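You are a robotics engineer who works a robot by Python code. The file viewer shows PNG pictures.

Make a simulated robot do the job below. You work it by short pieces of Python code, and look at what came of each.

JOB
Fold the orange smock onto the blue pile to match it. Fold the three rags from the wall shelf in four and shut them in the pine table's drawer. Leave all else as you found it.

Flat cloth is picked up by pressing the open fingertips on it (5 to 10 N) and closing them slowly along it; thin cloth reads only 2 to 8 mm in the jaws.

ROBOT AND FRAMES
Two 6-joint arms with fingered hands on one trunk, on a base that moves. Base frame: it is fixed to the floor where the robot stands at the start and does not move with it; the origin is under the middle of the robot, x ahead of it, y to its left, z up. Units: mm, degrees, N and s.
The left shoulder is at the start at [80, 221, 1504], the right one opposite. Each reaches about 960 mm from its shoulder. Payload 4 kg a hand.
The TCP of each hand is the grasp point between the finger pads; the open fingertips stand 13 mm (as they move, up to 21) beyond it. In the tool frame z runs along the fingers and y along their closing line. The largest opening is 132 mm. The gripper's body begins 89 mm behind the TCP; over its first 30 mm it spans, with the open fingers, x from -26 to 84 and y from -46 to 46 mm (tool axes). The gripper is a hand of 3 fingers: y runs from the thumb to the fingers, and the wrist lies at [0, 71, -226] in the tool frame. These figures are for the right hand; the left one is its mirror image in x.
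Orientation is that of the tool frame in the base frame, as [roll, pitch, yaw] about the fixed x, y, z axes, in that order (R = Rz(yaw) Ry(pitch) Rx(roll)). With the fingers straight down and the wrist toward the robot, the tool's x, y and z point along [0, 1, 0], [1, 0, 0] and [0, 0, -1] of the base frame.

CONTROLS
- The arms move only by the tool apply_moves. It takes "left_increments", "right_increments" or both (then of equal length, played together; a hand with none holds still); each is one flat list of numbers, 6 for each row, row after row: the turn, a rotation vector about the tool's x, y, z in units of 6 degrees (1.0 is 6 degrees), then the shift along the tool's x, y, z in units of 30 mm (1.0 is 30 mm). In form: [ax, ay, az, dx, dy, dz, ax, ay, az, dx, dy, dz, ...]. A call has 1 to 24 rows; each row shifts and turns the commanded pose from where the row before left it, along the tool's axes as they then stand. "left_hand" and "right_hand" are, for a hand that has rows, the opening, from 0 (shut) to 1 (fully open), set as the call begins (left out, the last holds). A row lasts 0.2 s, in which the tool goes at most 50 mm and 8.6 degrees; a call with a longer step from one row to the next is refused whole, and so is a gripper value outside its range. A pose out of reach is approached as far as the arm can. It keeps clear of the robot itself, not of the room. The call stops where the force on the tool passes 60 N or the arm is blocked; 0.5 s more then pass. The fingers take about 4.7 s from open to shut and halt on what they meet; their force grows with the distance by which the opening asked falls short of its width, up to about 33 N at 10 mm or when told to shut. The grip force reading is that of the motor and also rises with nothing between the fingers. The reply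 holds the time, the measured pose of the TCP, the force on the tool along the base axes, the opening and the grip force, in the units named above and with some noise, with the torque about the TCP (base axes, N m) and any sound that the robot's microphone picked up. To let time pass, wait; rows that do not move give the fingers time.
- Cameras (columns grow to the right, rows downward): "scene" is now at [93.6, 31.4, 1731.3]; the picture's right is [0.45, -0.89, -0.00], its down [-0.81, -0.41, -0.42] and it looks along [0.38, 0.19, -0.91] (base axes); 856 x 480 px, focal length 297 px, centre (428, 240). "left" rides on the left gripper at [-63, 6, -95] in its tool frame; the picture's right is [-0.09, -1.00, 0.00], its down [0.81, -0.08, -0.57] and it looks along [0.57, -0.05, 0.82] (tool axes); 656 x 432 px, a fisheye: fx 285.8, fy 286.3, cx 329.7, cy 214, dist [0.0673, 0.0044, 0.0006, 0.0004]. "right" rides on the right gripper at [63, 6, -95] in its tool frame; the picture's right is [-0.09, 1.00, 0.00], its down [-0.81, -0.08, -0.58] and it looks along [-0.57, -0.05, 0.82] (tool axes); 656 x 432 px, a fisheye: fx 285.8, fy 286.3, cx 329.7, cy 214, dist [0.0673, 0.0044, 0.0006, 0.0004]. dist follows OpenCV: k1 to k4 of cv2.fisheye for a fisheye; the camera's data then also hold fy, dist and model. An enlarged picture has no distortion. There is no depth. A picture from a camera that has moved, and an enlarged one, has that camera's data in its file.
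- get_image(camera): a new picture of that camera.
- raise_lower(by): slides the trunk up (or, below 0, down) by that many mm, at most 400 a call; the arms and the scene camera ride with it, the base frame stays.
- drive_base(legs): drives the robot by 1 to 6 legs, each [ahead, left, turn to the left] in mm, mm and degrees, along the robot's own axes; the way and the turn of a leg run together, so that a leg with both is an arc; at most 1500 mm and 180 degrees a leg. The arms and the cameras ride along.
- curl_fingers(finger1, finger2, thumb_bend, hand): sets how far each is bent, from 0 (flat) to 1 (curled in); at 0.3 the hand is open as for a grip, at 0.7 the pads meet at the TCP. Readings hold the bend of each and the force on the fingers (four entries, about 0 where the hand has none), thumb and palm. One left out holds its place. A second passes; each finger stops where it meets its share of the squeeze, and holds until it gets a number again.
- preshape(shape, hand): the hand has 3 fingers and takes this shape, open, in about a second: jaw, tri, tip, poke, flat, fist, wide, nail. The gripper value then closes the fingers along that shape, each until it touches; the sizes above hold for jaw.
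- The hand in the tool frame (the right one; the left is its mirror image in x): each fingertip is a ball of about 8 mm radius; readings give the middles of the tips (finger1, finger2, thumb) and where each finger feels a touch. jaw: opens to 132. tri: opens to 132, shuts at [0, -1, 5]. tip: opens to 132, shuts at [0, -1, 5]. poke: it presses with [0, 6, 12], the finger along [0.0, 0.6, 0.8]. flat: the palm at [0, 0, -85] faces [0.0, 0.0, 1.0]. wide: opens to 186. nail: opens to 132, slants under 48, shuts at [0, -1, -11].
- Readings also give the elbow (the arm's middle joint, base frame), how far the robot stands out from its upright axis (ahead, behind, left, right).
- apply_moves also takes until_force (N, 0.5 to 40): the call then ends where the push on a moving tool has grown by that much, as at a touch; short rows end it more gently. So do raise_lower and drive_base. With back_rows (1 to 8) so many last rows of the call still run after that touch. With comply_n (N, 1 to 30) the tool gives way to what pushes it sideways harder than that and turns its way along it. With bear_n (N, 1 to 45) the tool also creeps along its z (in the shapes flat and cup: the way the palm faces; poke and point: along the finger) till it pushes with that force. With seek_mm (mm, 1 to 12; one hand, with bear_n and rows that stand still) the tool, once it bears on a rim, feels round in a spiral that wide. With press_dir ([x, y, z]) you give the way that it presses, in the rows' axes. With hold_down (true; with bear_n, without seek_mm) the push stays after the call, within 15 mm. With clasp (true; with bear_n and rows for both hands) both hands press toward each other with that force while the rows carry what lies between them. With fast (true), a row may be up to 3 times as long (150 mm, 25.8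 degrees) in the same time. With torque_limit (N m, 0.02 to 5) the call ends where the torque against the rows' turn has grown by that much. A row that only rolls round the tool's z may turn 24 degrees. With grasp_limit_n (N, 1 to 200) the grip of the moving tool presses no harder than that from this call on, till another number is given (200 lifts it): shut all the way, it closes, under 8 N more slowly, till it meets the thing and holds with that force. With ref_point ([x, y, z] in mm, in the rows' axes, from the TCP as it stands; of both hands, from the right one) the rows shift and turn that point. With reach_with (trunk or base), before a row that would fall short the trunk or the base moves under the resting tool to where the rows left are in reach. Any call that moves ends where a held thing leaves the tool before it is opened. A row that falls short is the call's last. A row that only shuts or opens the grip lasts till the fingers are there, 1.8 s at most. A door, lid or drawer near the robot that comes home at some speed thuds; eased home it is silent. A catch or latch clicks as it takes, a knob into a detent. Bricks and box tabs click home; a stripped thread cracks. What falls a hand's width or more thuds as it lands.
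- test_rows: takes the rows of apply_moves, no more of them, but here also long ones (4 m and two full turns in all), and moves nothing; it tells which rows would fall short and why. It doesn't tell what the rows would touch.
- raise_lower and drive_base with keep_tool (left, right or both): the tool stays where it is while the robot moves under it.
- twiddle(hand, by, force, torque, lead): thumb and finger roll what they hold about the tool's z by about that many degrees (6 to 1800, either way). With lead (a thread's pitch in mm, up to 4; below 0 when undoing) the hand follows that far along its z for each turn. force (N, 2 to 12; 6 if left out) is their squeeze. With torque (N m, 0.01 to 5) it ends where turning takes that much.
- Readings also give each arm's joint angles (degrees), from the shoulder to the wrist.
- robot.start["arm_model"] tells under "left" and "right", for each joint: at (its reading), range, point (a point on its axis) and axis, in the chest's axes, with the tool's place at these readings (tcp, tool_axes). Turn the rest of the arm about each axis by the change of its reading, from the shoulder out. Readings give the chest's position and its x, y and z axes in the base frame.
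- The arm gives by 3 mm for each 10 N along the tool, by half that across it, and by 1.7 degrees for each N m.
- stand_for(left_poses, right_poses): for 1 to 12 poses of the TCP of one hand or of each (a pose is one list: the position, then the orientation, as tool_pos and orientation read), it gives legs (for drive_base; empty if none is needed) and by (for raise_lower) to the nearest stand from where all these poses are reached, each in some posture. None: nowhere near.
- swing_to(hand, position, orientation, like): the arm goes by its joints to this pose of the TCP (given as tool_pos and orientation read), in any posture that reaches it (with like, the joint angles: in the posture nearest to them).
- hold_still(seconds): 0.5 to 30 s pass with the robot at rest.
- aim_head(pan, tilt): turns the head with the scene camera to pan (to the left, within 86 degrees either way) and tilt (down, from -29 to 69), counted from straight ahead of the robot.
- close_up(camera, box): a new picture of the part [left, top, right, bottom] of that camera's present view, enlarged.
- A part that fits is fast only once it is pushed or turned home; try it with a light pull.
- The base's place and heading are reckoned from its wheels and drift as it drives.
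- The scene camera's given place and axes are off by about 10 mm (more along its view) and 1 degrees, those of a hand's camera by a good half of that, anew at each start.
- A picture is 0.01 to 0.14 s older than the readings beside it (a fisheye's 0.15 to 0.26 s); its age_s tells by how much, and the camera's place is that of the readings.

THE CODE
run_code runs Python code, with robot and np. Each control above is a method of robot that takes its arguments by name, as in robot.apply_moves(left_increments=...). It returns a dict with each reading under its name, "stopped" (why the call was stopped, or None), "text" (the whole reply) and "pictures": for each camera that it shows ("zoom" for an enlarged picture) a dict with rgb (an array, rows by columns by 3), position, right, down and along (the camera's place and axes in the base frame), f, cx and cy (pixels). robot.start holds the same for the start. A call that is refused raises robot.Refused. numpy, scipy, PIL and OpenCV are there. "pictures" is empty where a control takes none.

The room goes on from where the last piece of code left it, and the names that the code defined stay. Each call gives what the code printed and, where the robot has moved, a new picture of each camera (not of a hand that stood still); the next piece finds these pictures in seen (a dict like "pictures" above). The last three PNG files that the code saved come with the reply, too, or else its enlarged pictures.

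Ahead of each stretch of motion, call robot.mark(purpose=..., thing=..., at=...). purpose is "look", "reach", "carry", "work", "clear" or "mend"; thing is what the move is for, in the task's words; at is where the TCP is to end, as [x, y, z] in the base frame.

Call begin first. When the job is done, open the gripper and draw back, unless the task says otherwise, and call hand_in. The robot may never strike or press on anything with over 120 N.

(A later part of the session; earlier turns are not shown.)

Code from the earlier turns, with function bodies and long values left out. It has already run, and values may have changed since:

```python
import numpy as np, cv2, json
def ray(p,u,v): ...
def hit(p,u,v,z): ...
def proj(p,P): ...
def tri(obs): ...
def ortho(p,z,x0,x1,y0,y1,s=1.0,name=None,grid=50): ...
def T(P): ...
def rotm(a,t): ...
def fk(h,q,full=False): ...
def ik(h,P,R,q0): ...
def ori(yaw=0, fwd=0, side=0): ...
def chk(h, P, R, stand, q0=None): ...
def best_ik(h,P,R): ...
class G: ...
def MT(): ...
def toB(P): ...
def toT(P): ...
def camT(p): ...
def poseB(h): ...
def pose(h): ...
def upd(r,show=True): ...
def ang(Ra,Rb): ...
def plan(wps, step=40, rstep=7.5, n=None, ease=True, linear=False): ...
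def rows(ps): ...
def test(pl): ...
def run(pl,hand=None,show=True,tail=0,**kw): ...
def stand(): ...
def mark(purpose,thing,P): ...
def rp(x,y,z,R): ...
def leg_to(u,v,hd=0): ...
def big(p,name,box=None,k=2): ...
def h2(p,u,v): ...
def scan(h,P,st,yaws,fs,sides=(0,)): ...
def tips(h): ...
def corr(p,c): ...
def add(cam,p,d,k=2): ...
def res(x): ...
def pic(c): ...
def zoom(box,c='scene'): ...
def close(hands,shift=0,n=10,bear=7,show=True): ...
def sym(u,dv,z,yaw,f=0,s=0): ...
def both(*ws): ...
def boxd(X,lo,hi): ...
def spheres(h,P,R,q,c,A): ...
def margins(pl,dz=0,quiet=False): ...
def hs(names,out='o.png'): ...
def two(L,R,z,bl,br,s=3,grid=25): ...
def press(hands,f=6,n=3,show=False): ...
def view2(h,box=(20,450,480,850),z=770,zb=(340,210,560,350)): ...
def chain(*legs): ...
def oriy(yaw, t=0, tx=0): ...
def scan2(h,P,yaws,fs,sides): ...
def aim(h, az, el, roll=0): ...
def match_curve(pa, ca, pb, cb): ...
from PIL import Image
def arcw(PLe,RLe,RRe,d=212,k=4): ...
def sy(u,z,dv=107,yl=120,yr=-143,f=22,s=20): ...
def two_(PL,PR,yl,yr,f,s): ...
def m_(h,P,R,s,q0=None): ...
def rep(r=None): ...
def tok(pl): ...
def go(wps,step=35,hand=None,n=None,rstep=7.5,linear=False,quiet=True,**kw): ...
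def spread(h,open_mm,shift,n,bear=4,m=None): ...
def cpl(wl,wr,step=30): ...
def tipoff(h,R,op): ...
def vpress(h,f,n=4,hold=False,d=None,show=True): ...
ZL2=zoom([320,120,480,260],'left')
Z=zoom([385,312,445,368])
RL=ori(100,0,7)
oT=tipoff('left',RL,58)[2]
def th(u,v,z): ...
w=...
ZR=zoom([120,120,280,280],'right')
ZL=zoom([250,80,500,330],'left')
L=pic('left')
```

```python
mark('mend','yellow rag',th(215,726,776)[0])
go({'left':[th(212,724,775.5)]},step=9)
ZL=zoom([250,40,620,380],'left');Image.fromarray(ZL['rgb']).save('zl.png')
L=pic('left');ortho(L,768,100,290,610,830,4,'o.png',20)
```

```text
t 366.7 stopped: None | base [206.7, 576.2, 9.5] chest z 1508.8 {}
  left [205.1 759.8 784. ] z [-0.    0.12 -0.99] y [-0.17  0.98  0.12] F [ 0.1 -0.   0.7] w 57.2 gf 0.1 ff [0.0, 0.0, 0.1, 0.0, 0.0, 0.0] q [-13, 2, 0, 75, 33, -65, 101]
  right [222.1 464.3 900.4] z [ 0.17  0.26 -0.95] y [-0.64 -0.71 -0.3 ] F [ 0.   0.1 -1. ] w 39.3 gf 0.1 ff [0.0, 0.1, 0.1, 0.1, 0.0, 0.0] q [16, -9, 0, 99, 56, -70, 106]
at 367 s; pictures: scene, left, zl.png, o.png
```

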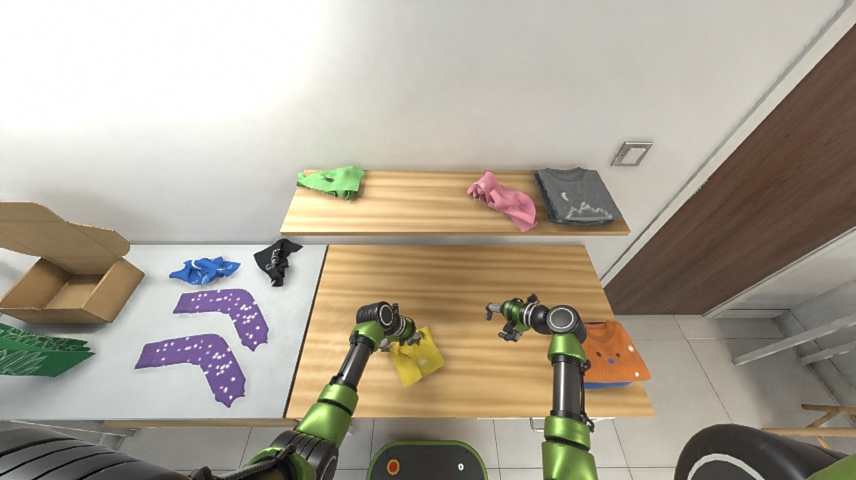

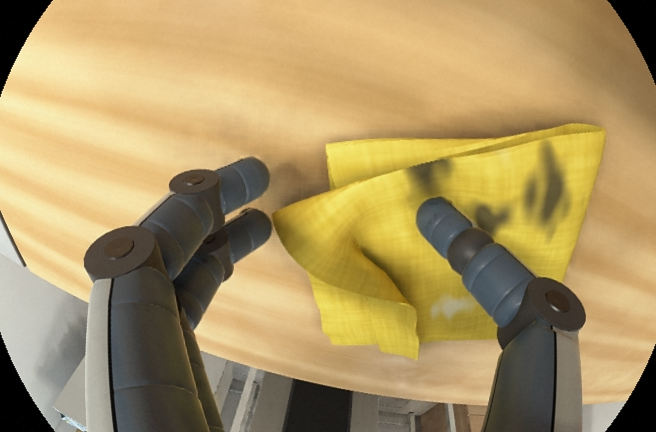

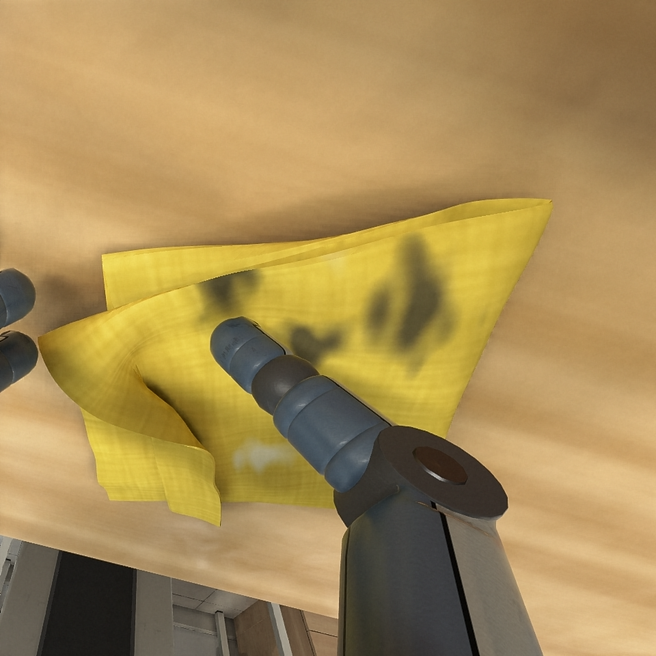

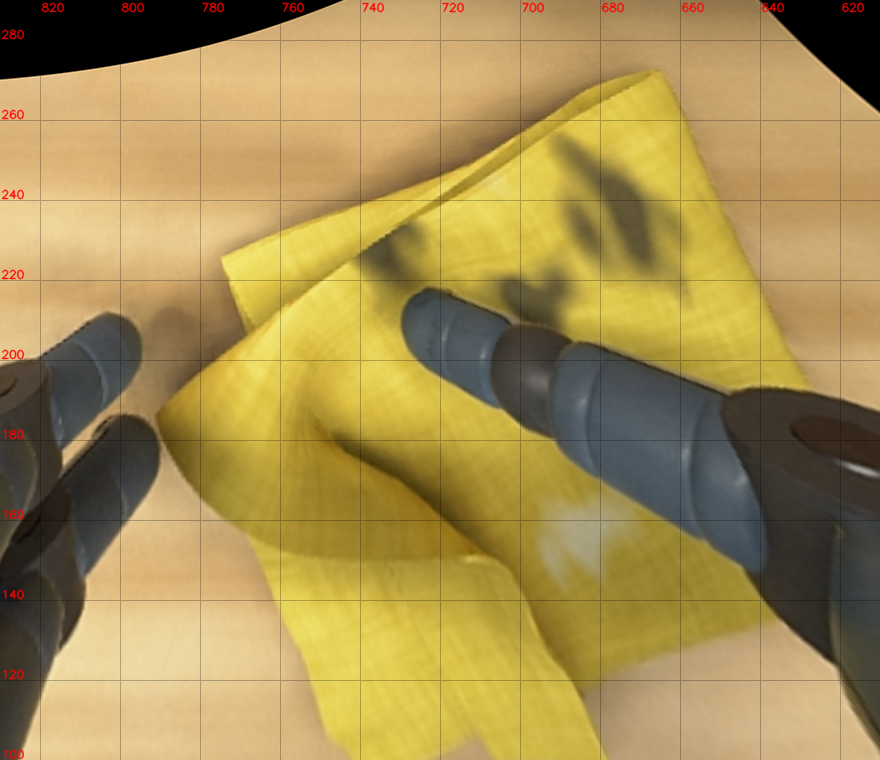

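```python
go({'left':[((205,765,810),ori(102,0,4)),((175,800,850),ori(112,0,-12))]},step=20,hand=0.3)
Z=zoom([383,320,453,395]);Image.fromarray(Z['rgb']).save('z.png')
ZL=zoom([280,20,560,300],'left');Image.fromarray(ZL['rgb']).save('zl.png')
ZR=zoom([170,160,330,320],'right');Image.fromarray(ZR['rgb']).save('zr.png')
```

```text
t 368.7 stopped: None | base [206.7, 576.2, 9.5] chest z 1508.8 {}
  left [175.6 799.9 850.1] z [ 0.   -0.21 -0.98] y [-0.37  0.91 -0.19] F [0.1 0.5 0.1] w 39.0 gf 0.1 ff [0.1, 0.1, 0.0, 0.1, 0.0, 0.0] q [4, -8, 0, 92, 52, -76, 99]
  right [222.3 464.5 900.4] z [ 0.17  0.26 -0.95] y [-0.64 -0.71 -0.3 ] F [ 0.3 -0.1 -0.9] w 39.3 gf 0.0 ff [0.0, 0.1, 0.1, 0.0, 0.1, 0.0] q [16, -9, 0, 99, 56, -70, 106]
at 369 s; pictures: scene, left, z.png, zl.png, zr.png
```

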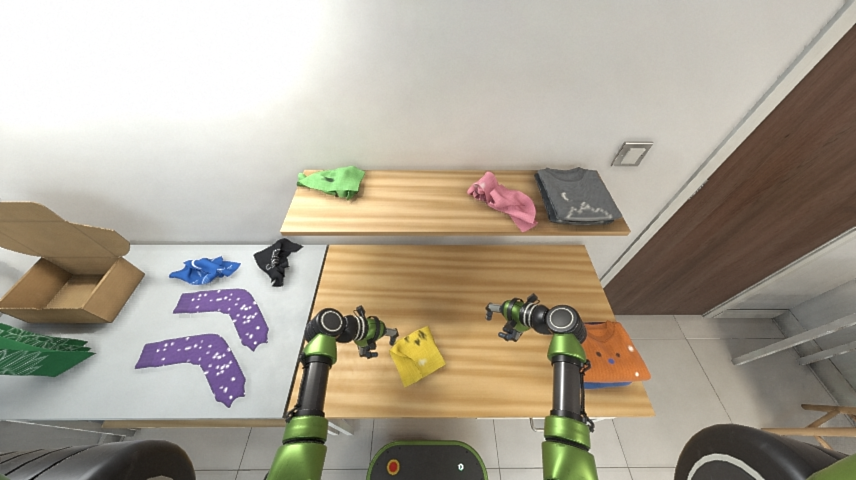

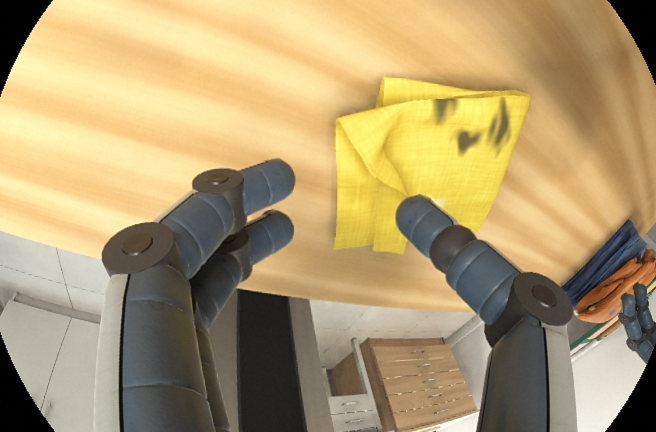

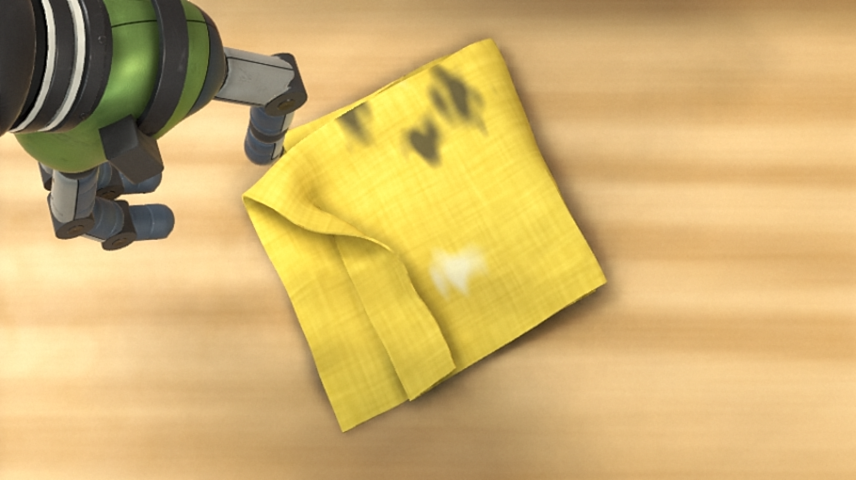

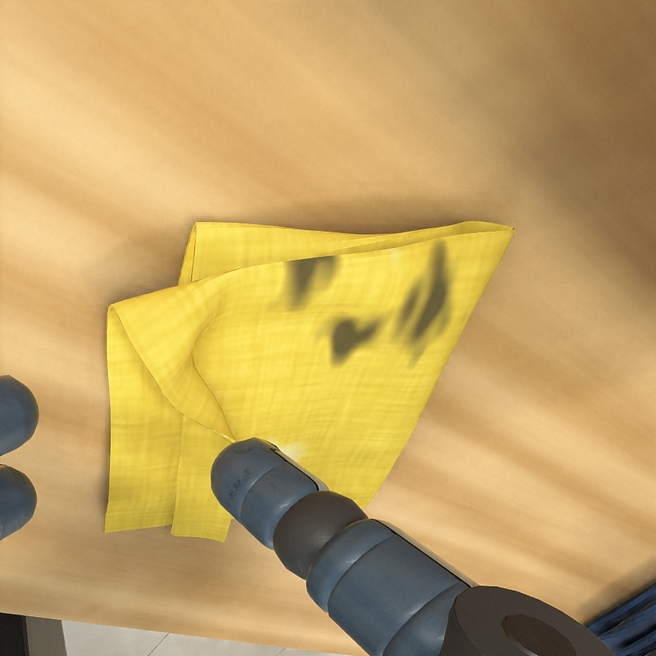

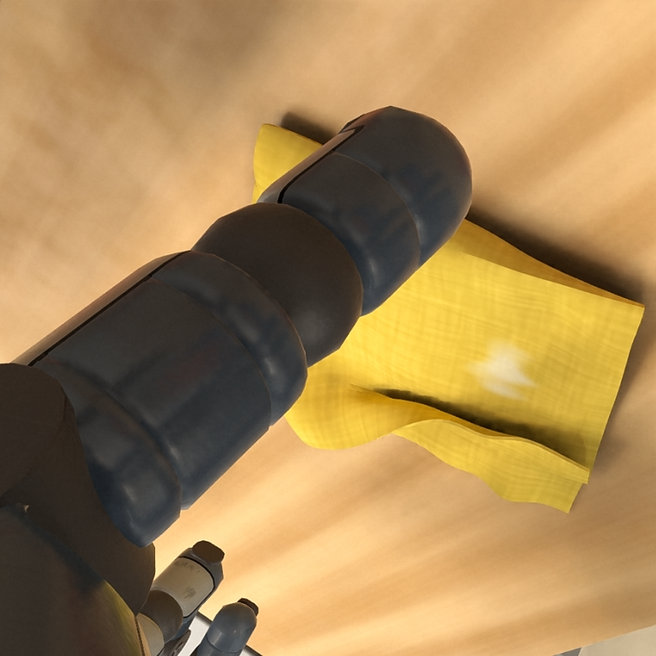

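```python
print('C',tri([(Z,456,368),(ZL,223,541)]),tri([(Z,456,368),(ZR,589,470)]))
print('Cfold',tri([(Z,410,401),(ZL,172,536)]))
print('D',tri([(Z,343,432),(ZL,105,532),(ZR,570,513)]))
print('tube',tri([(Z,243,196),(ZL,108,306)]))
print('spine far',tri([(Z,491,39),(ZL,515,228),(ZR,262,124)]))
print('spine near',tri([(Z,606,283),(ZR,643,305)]))
print('bot far',hit(ZL,195,222,763))
print('edge');match_curve(Z,[(310,231),(350,237),(385,247),(403,263),(418,295),(440,328)],ZR,[(300,440),(325,450),(370,440),(400,425),(440,419),(475,428),(520,438),(560,455),(589,470)])
print('cone base', hit(Z,325,210,772))
ortho(Z,770,70,300,590,830,4,'o.png',20)
```

```text
C (array([105.75579944, 682.94902569, 775.04568607]), [0.6399339310022024, 0.6399339310022659]) (array([105.96890347, 682.58790714, 776.87260419]), [0.19184449449964328, 0.19184449449972538])
Cfold (array([ 93.74032377, 704.42569118, 766.16654877]), [0.22229803761881525, 0.2222980376187537])
D (array([ 80.96058567, 736.02256033, 760.60196375]), [0.8695691162409294, 0.767919558477862, 1.0107132468900961])
tube (array([188.45782281, 791.0246098 , 767.23625603]), [0.8847271741765175, 0.8847271741764674])
spine far (array([271.00706279, 665.57466705, 766.94809517]), [0.5188919877034793, 0.6728022281218797, 0.17524184674644547])
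spine near (array([147.08267307, 610.06139818, 767.46444705]), [0.6525116141221781, 0.6525116141221975])
bot far [222.86009256 776.15691847 763.        ]
edge
   [167. 754. 784.] 0.0
   [164. 735. 783.] 0.1
   [160. 717. 782.] 0.0
   [153. 709. 780.] 0.0
   [139. 701. 777.] 0.2
   [124. 690. 777.] 0.0
cone base [180.52611189 748.39901023 772.        ]
at 369 s; pictures: o.png
```

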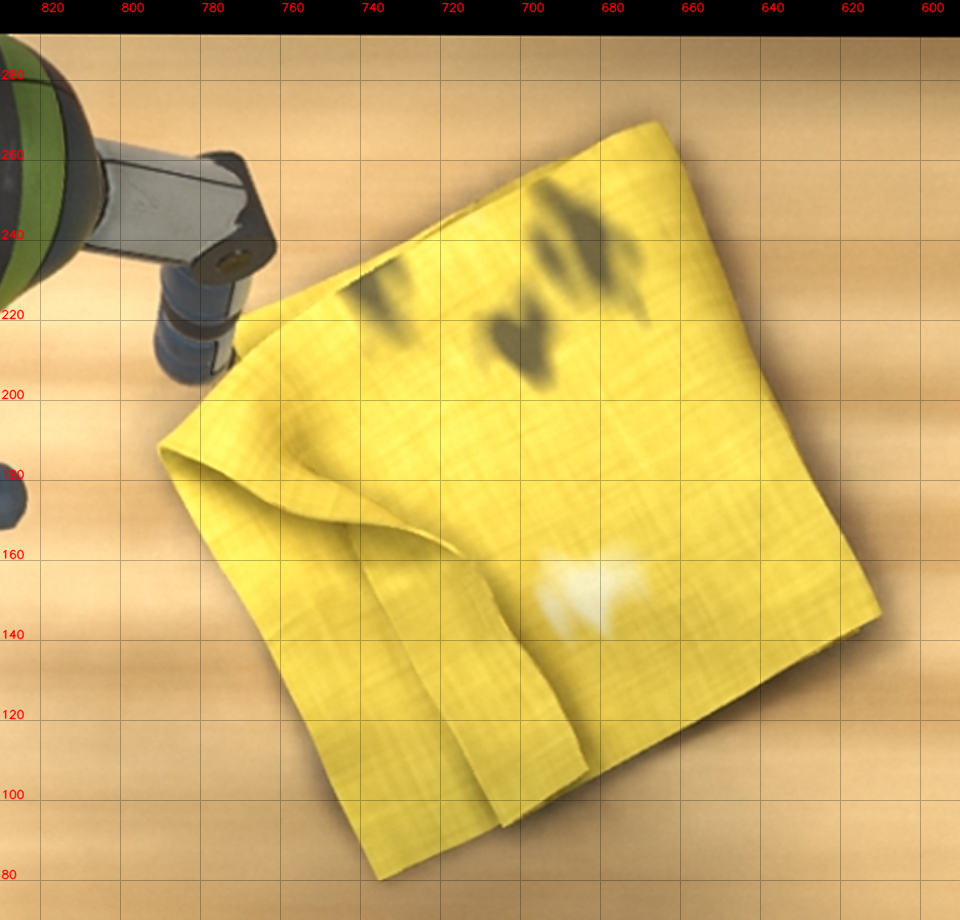

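```python
RL=ori(115,0,0)@rotm([1,0,0],0);
RL=rotm([0.91,0.42,0],np.radians(7))@ori(115,0,0);oT=tipoff('left',RL,39)[2];print(tipoff('left',RL,39).round(1))
mark('mend','yellow rag',th(140,721,781)[0])
go({'left':[th(174,716,812),th(173,711,780)]},step=16,show=False)
ZL=zoom([280,100,520,340],'left');Image.fromarray(ZL['rgb']).save('zl0.png')
go({'left':[th(164,720,779.5),th(155,726,781),th(140,721,781)]},step=5)
print(tips('left'))
ZL=zoom([280,100,520,340],'left');Image.fromarray(ZL['rgb']).save('zl.png')
ZR=zoom([200,170,340,310],'right');Image.fromarray(ZR['rgb']).save('zr.png')
```

```text
[[-22.9  20.7  -1.6]
 [ -1.1  30.8  -1.5]
 [ 11.5 -24.7  -7.4]]
t 373.4 stopped: None | base [206.7, 576.2, 9.5] chest z 1508.8 {}
  left [129.  746.7 788.3] z [-0.05  0.11 -0.99] y [-0.42  0.9   0.12] F [0.9 0.4 0. ] w 39.0 gf 0.2 ff [0.1, 0.0, 0.0, 0.0, 0.0, 0.0] q [-20, -10, 0, 88, 28, -56, 124]
  right [222.2 464.4 900.4] z [ 0.17  0.26 -0.95] y [-0.64 -0.71 -0.3 ] F [ 0.   0.  -0.8] w 39.3 gf 0.1 ff [0.1, 0.0, 0.1, 0.0, 0.0, 0.1] q [16, -9, 0, 99, 56, -70, 106]
[[127.78791181 776.59635196 786.6723637 ]
 [105.65138653 767.51334285 786.16917964]
 [140.13121795 720.80749312 779.6029915 ]]
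at 373 s; pictures: scene, left, zl0.png, zl.png, zr.png
```

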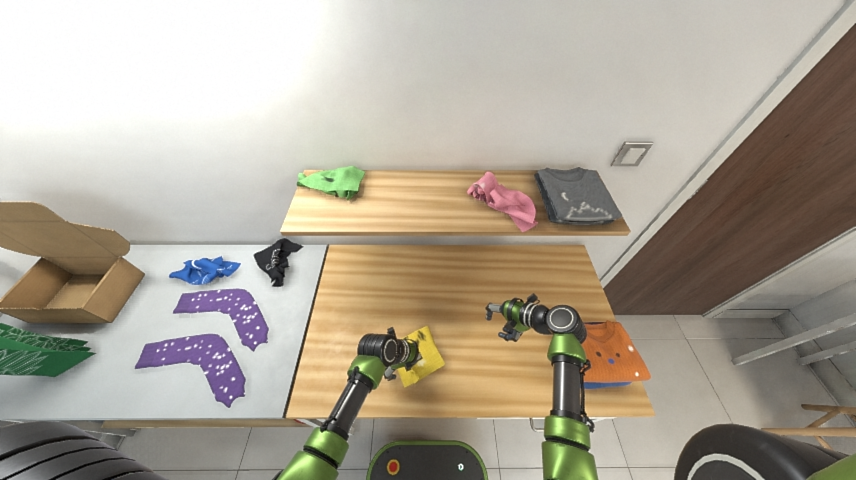

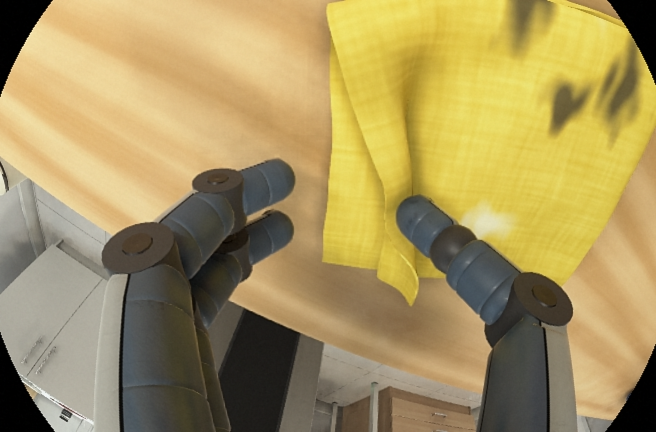

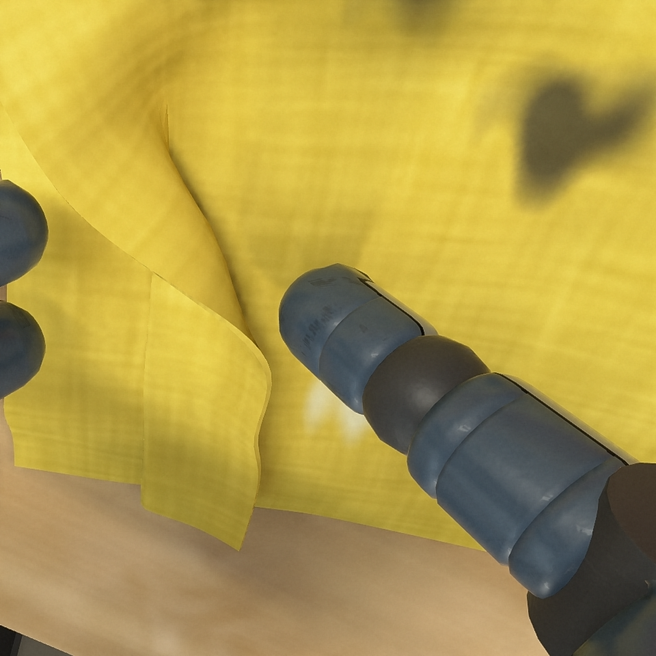

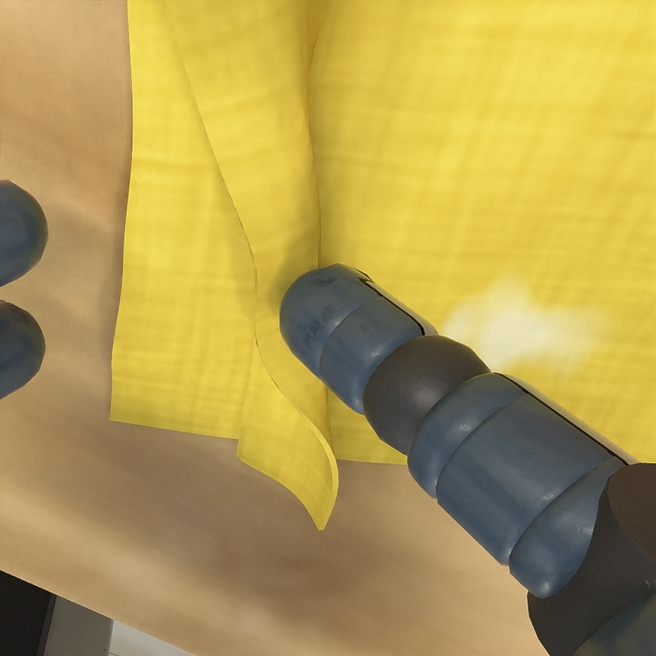

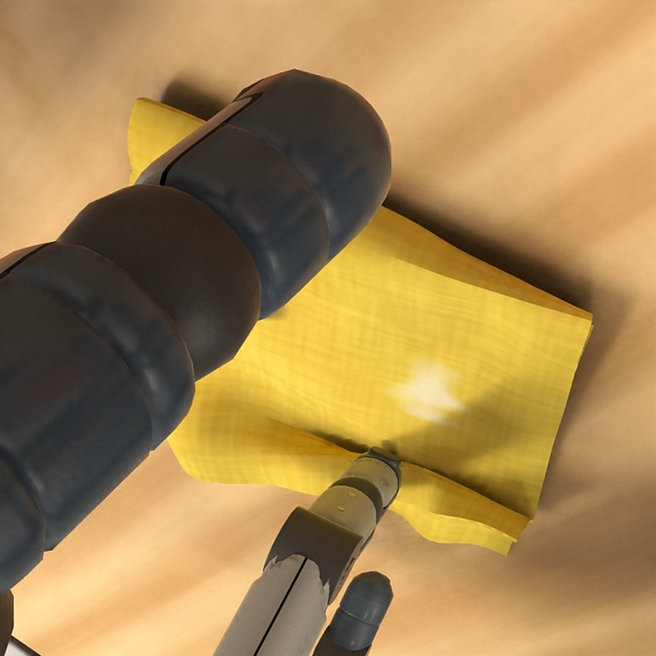

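```python
mark('mend','yellow rag',th(100,738,777)[0])
go({'left':[th(124,719,780.5),th(112,720,779),th(106,729,777),th(101,739,775.5)]},step=5)
print(tips('left'))
ZL=zoom([250,0,570,320],'left');Image.fromarray(ZL['rgb']).save('zl.png')
ZR=zoom([200,170,340,310],'right');Image.fromarray(ZR['rgb']).save('zr.png')
```

```text
t 376.4 stopped: None | base [206.7, 576.2, 9.5] chest z 1508.8 {}
  left [ 89.3 763.1 782.9] z [-0.05  0.11 -0.99] y [-0.42  0.9   0.12] F [ 0.4 -0.1  0.3] w 39.0 gf 0.0 ff [0.0, 0.0, 0.1, 0.1, 0.0, 0.0] q [-19, -16, 0, 92, 28, -54, 122]
  right [222.3 464.4 900.4] z [ 0.17  0.26 -0.95] y [-0.64 -0.71 -0.3 ] F [ 0.3 -0.1 -1.1] w 39.3 gf 0.0 ff [0.1, 0.0, 0.0, 0.0, 0.0, 0.1] q [16, -9, 0, 99, 56, -70, 106]
[[ 88.06890043 793.02057987 781.2723637 ]
 [ 65.94826171 783.89894909 780.76917964]
 [100.50955765 737.25334913 774.2029915 ]]
at 376 s; pictures: scene, left, zl.png, zr.png
```

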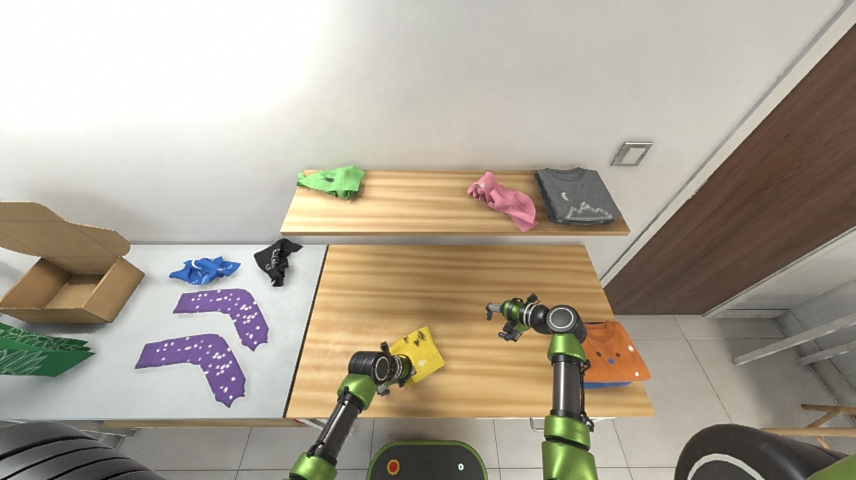

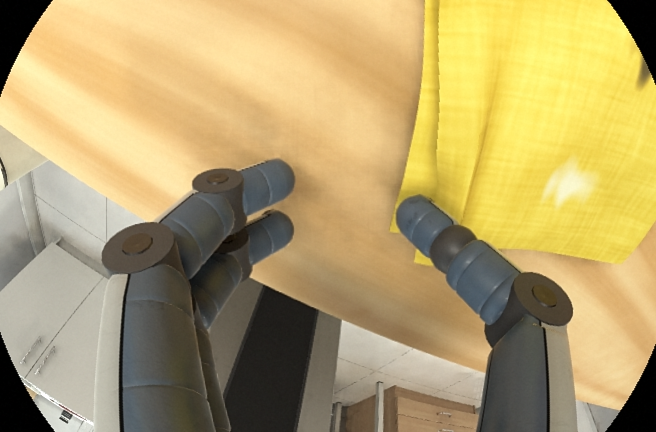

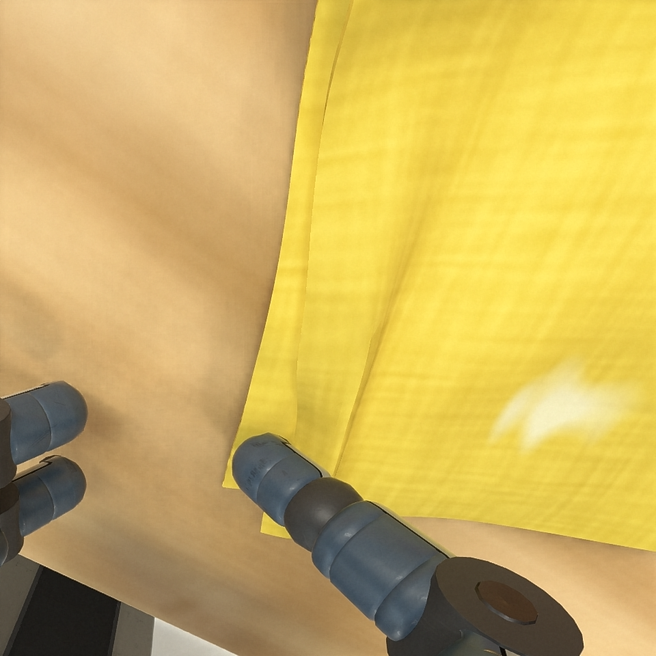

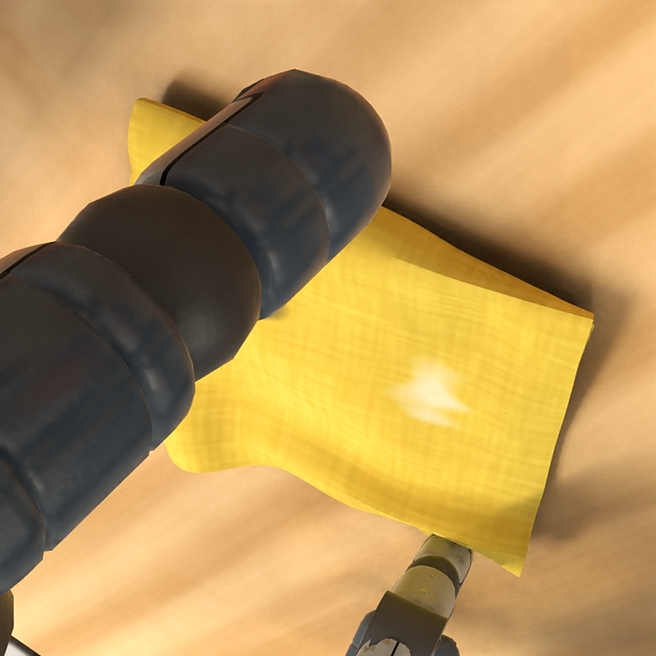

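```python
mark('clear','yellow rag',(190,860,900))
go({'left':[((92,772,812),ori(115,0,4)),((190,860,900),ori(115,10,-12))]},step=35)
Z=zoom([383,320,453,395]);ortho(Z,768,60,300,590,830,3.5,'o.png',20)
G=zoom([290,155,375,210]);Image.fromarray(G['rgb']).save('z.png')
```

```text
t 378.6 stopped: None | base [206.7, 576.2, 9.5] chest z 1508.8 {}
  left [190.1 859.9 899.7] z [ 0.17 -0.21 -0.96] y [-0.41  0.87 -0.26] F [-0.5  0.4  0.6] w 39.0 gf 0.1 ff [0.0, 0.0, 0.0, 0.0, 0.0, 0.0] q [16, -12, 0, 102, 54, -80, 94]
  right [222.  464.6 900.5] z [ 0.17  0.26 -0.95] y [-0.64 -0.71 -0.3 ] F [ 0.3  0.4 -1. ] w 39.3 gf 0.2 ff [0.0, 0.0, 0.0, 0.0, 0.0, 0.0] q [16, -9, 0, 99, 56, -70, 106]
at 379 s; pictures: scene, left, o.png, z.png
```

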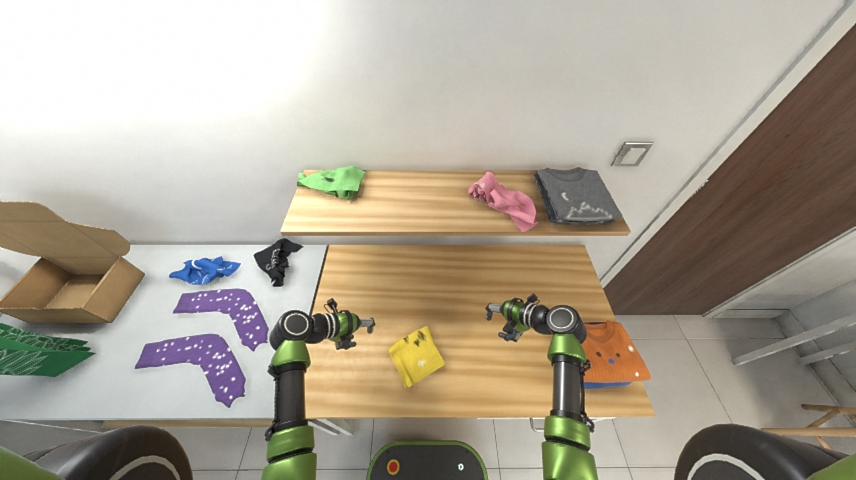

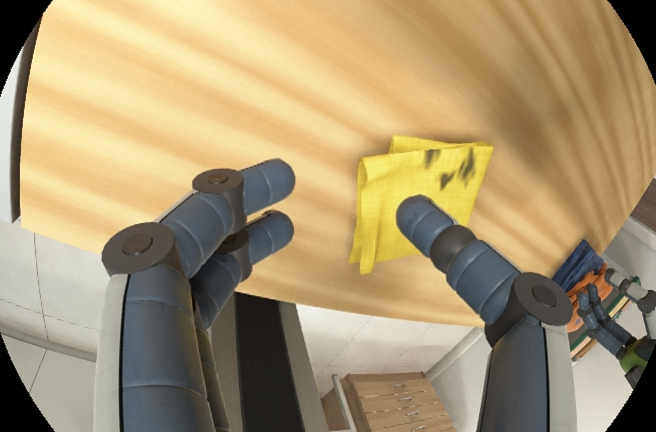

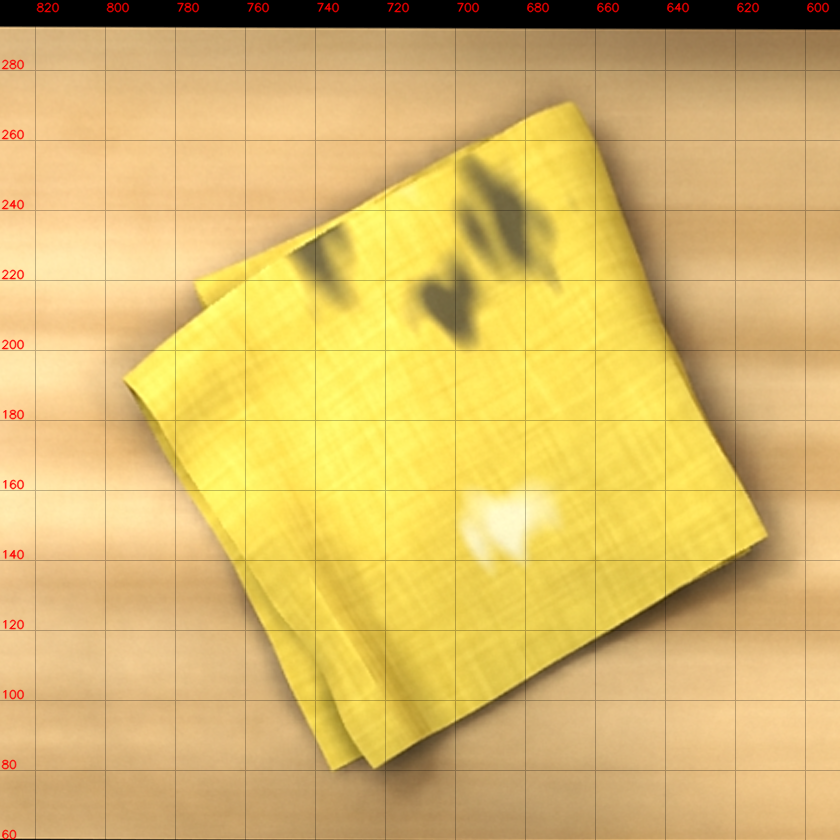

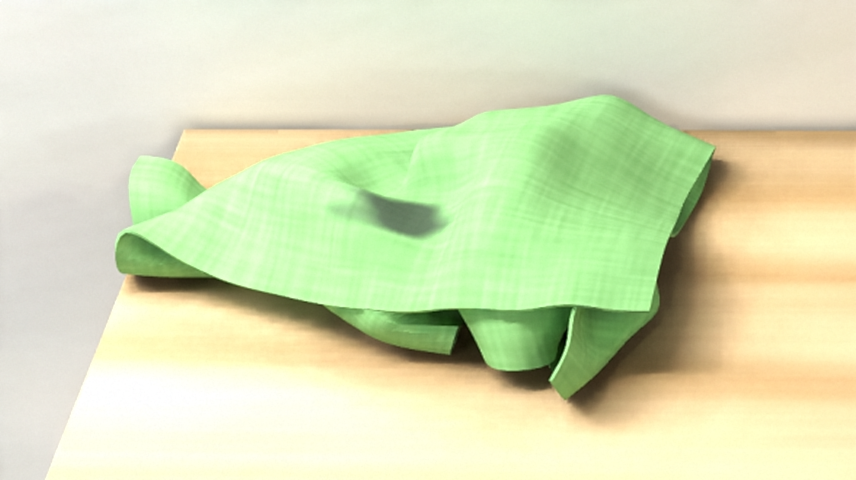

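```python
G0=G
mark('reach','green rag',(500,860,1170))
r=upd(robot.drive_base(legs=[leg_to(-248,850,0)]))
st=tuple(stand());print(st)
G=zoom([355,155,440,210]);Image.fromarray(G['rgb']).save('z.png')
```

```text
t 380.7 stopped: None | base [179.6, 758.2, 9.1] chest z 1508.8 {}
  left [ 192.4 1043.7  899.3] z [ 0.17 -0.21 -0.96] y [-0.41  0.87 -0.26] F [-0.5  0.8  0.5] w 39.0 gf 0.1 ff [0.1, 0.0, 0.0, 0.0, 0.1, 0.0] q [16, -12, 0, 102, 54, -80, 94]
  right [222.8 648.4 900.7] z [ 0.17  0.25 -0.95] y [-0.64 -0.71 -0.3 ] F [ 0.3 -0.5 -0.7] w 39.3 gf 0.0 ff [0.0, 0.1, 0.0, 0.1, 0.0, 0.0] q [16, -9, 0, 99, 56, -70, 106]
(np.float64(-246.74409019812055), np.float64(851.2713162410665), np.float64(1508.8))
at 381 s; pictures: scene, right, left, z.png
```

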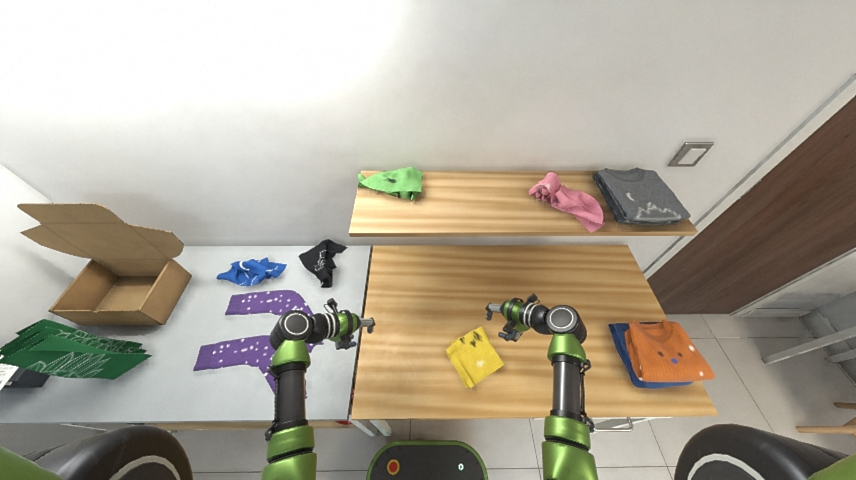

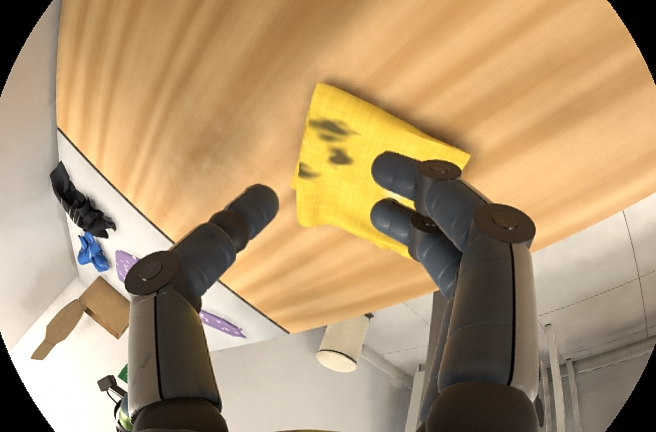

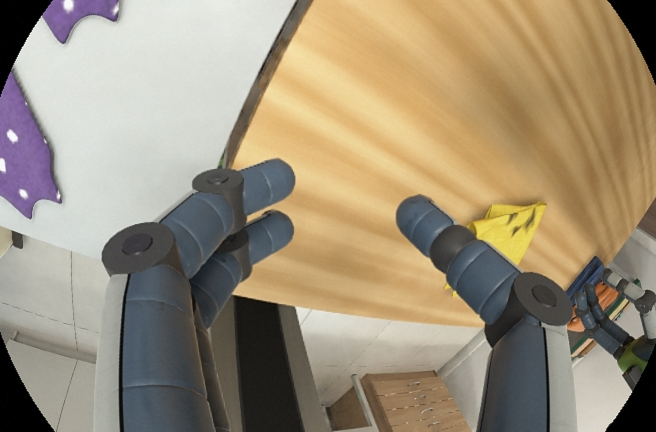

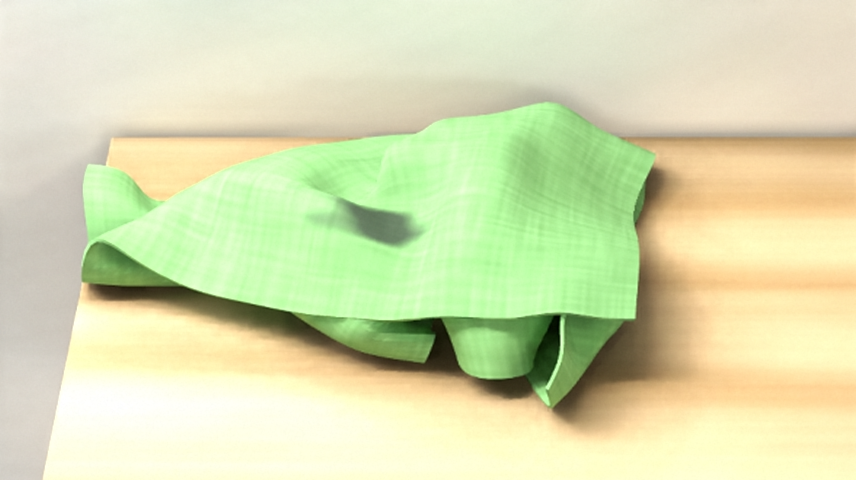

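```python
print('shelf back-left',tri([(G0,184,130),(G,112,138)]))
print('P1',tri([(G0,650,311),(G,635,319)]))
print('front edge',tri([(G0,572,306),(G,562,316)]))
print('right back',tri([(G0,715,147),(G,655,153)]))
print('P2',tri([(G0,452,353),(G,426,363)]),tri([(G0,459,325),(G,435,334)]))
print('P3',tri([(G0,567,399),(G,550,408)]))
print('stain',tri([(G0,400,213),(G,380,222)]))
print('loop',tri([(G0,125,233),(G,100,242)]))
print('top',tri([(G0,608,96),(G,549,102)]))
S=pic('scene')
print('table corners',hit(S,370,246,761),hit(S,352,418,761),hit(S,716,415,761))
print('shelf front',hit(S,349,233,1133),hit(S,697,231,1133))
```

```text
shelf back-left (array([ 645.15228268, 1060.27779412, 1126.60167573]), [1.1443947347113688, 1.1443947347116392])
P1 (array([ 520.87715274,  866.61147559, 1150.30381659]), [1.0951093294873928, 1.0951093294872078])
front edge (array([ 516.24597695,  890.42150405, 1156.41124039]), [1.3911297984039281, 1.3911297984038988])
right back (array([ 623.11330926,  860.43552616, 1136.17907738]), [0.8756473086529774, 0.8756473086530121])
P2 (array([ 522.37797009,  937.54174152, 1129.84442429]), [1.399173064552941, 1.3991730645530114]) (array([ 527.54278539,  934.15479199, 1138.00247529]), [1.233038932206278, 1.2330389322064934])
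P3 (array([ 500.21846341,  895.06153505, 1129.98377623]), [1.2334403622313157, 1.233440362231131])
stain (array([ 552.08722367,  951.70244152, 1165.71029849]), [1.2252592468804087, 1.2252592468806984])
loop (array([ 552.69134103, 1046.74514194, 1156.95879974]), [1.1733857723992047, 1.173385772399153])
top (array([ 635.96684234,  898.38075641, 1148.91408561]), [0.8569596848982143, 0.8569596848984583])
table corners [ 617.57952967 1085.08269019  761.        ] [   4.97453792 1066.37398801  761.        ] [  5.55934665  26.78157374 761.        ]
shelf front [ 379.63776644 1056.41976835 1133.        ] [ 380.66398408  133.86912462 1133.        ]
at 381 s; pictures: none, as the robot has not moved
```

```python
def dori(az,tilt,roll=0): return rotm([0,0,1],np.radians(az))@ori(0,tilt,0)@rotm([0,0,1],np.radians(roll))
for h in ('right','left'):
    for az in (0,20,45,70):
        print(h,az,[ (lambda x:(x[0],x[1].astype(int).tolist()))(m_(h,(516,866,1160),dori(az,t),st,[0,25,90,30,-60,0])) for t in (42,)])
for P in [(170,110,1050),(200,110,990),(320,110,865),(200,110,790)]:
    for h,sg in (('left',1),('right',-1)):
        print(h,P,[[m_(h,(P[0],942+sg*P[1],P[2]),ori(sg*y,f,-sg*s),st,[0,0,90,30,-70,0])[0] for f in (30,45,60)] for y,s in ((0,0),(-20,15),(0,20),(20,20))])
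```

```text
right 0 [(5, [-22, 47, 64, -1, -110, 22])]
right 20 [(4, [-19, 46, 67, 0, -111, -1])]
right 45 [(6, [-15, 48, 63, 1, -109, -29])]
right 70 [(11, [-12, 54, 50, 2, -104, -57])]
left 0 [(3, [-19, 45, 68, -1, -112, 19])]
left 20 [(6, [-22, 48, 62, -1, -109, 41])]
left 45 [(12, [-24, 56, 47, -2, -103, 69])]
left 70 [(-99, [-25, 67, 25, -2, -92, 94])]
left (170, 110, 1050) [[-17, 4, 10], [-14, 6, 11], [-16, 3, 12], [-14, 4, 15]]
right (170, 110, 1050) [[-14, 1, 18], [-12, 5, 19], [-4, 15, 17], [5, 17, 17]]
left (200, 110, 990) [[-6, 14, 23], [-4, 16, 23], [-6, 13, 25], [-5, 12, 27]]
right (200, 110, 990) [[-4, 11, 28], [-2, 15, 31], [5, 24, 29], [13, 29, 30]]
left (320, 110, 865) [[17, 34, 54], [19, 36, 56], [17, 33, 53], [17, 32, 51]]
right (320, 110, 865) [[21, 35, 52], [22, 37, 54], [26, 42, 62], [30, 47, 64]]
left (200, 110, 790) [[28, 47, 47], [30, 49, 47], [26, 44, 49], [24, 40, 50]]
right (200, 110, 790) [[30, 45, 59], [32, 49, 57], [37, 56, 54], [41, 56, 53]]
at 381 s; pictures: none, as the robot has not moved
```

```python
Rg=dori(40,45);oT=tipoff('right',Rg,36)[2];print(tipoff('right',Rg,36).round(1))
d=np.array([np.cos(np.radians(40)),np.sin(np.radians(40)),0])
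Tt=np.array([515,866,1146.5])+5*d
Pg=Tt-oT;print(Pg)
Pp=Pg-50*d+[0,0,25]
for mid in [((215,690,1030),ori(-85,30,28)),((220,700,1050),ori(-75,40,30))]:
    w={'right':[mid,((270,740,1190),ori(-20,55,30)),((380,790,1225),dori(30,52)),(Pp,Rg)]}
    pl=plan(w,step=40,rstep=8);margins(pl);print(len(pl['right']),tok(pl))
```

```text
[[  9.3  23.5  15.2]
 [ 24.8   5.1  15.2]
 [-12.2 -10.2 -21.6]]
[ 531.01791468  879.4406263  1168.06675683]
right margins [43, 41, 37, 34, 30, 26, 22, 21, 19, 18, 16, 14, 12, 10, 9, 7, 2, -1, -5, -9, -11, -13, -13, -12, -11, -7, -3, -1] end q [-14, 43, 78, 2, -116, -25] shelf 30 table 150 dq 10
arm-arm 275
right hand would fall short: row 15, 16, 17, 18, 19, 20, 21, 22, 23, 24 (row 15: joint 5 at its end (1 is at the shoulder); short by 4.0 mm and 2.0 degrees; the last pose is in reach with the trunk moved by 50.0 mm; with reach_with the robot looks for a place from which the rows are in reach)
right fingertips at the last pose, as now bent (base frame): [[916.0, 898.0, 1210.0], [933.0, 882.0, 1209.
29 False
right margins [44, 42, 39, 36, 34, 32, 30, 27, 25, 21, 18, 15, 13, 11, 10, 7, 2, -1, -5, -9, -11, -13, -13, -12, -11, -7, -3, -1] end q [-14, 43, 78, 2, -116, -25] shelf 30 table 149 dq 10
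arm-arm 269
right hand would fall short: row 15, 16, 17, 18, 19, 20, 21, 22, 23, 24 (row 15: joint 5 at its end (1 is at the shoulder); short by 4.0 mm and 2.0 degrees; the last pose is in reach with the trunk moved by 50.0 mm; with reach_with the robot looks for a place from which the rows are in reach)
right fingertips at the last pose, as now bent (base frame): [[916.0, 898.0, 1210.0], [934.0, 882.0, 1209.
29 False
at 381 s; pictures: scene
```

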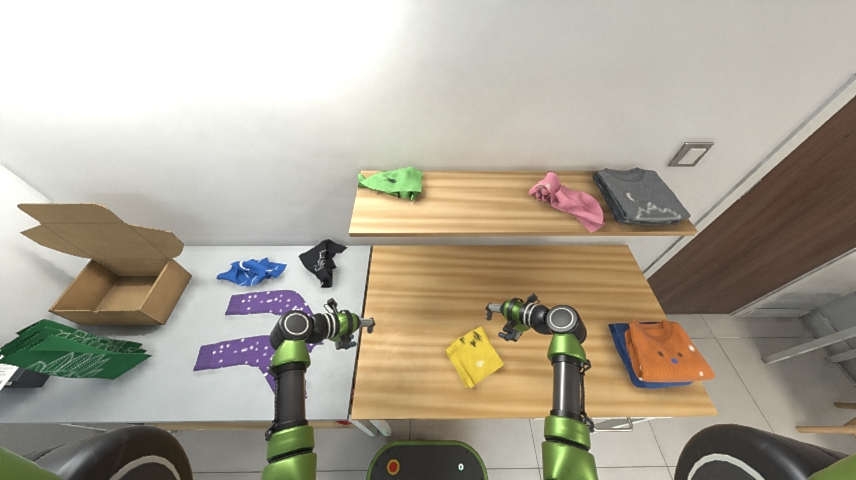

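```python
mark('reach','green rag',Pg)
r=upd(robot.raise_lower(by=70));st=tuple(stand())
w={'right':[((225,690,1085),ori(-80,38,28)),((280,745,1190),ori(-20,60,28)),((385,795,1212),dori(30,56)),(Pp,Rg)]}
pl=plan(w,step=40,rstep=8);ok=margins(pl) and tok(pl);print(ok)
if ok:
    run(pl,hand=36/132)
    ZR=zoom([200,60,460,320],'right');Image.fromarray(ZR['rgb']).save('zr.png')
    G=zoom([365,165,450,230]);Image.fromarray(G['rgb']).save('z.png')
```

```text
t 382.0 stopped: None | base [179.6, 758.0, 9.1] chest z 1578.9 {}
  left [ 192.1 1042.3  968.9] z [ 0.17 -0.21 -0.96] y [-0.41  0.87 -0.26] F [-0.2  0.4  0.3] w 39.0 gf 0.1 ff [0.1, 0.1, 0.0, 0.0, 0.1, 0.0] q [16, -12, 0, 102, 54, -80, 94]
  right [222.5 647.  969.5] z [ 0.17  0.26 -0.95] y [-0.64 -0.71 -0.3 ] F [ 0.8 -0.1 -0.9] w 39.3 gf 0.1 ff [0.1, 0.0, 0.0, 0.0, 0.0, 0.0] q [16, -9, 0, 99, 56, -70, 106]
right margins [44, 43, 41, 38, 36, 33, 30, 28, 27, 26, 23, 21, 20, 19, 18, 18, 19, 18, 14, 10, 7, 5, 4, 4, 3, 4, 6, 7] end q [-15, 39, 72, 2, -107, -25] shelf 30 table 217 dq 11
arm-arm 246
True
t 388.7 stopped: None | base [179.6, 758.1, 9.1] chest z 1578.8 {}
  left [ 192.  1042.7  969.6] z [ 0.17 -0.21 -0.96] y [-0.41  0.87 -0.26] F [0.1 0.5 0.3] w 39.0 gf 0.2 ff [0.1, 0.0, 0.0, 0.0, 0.0, 0.0] q [16, -12, 0, 102, 54, -80, 94]
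  right [ 492.2  848.2 1194.7] z [ 0.54  0.46 -0.71] y [0.54 0.45 0.71] F [ 1.3 -1.  -2.2] w 33.8 gf 0.0 ff [0.0, 0.0, 0.1, 0.0, 0.1, 0.0] q [-15, 38, 0, 74, 2, -108, -25]
at 389 s; pictures: scene, right, left, zr.png, z.png
```

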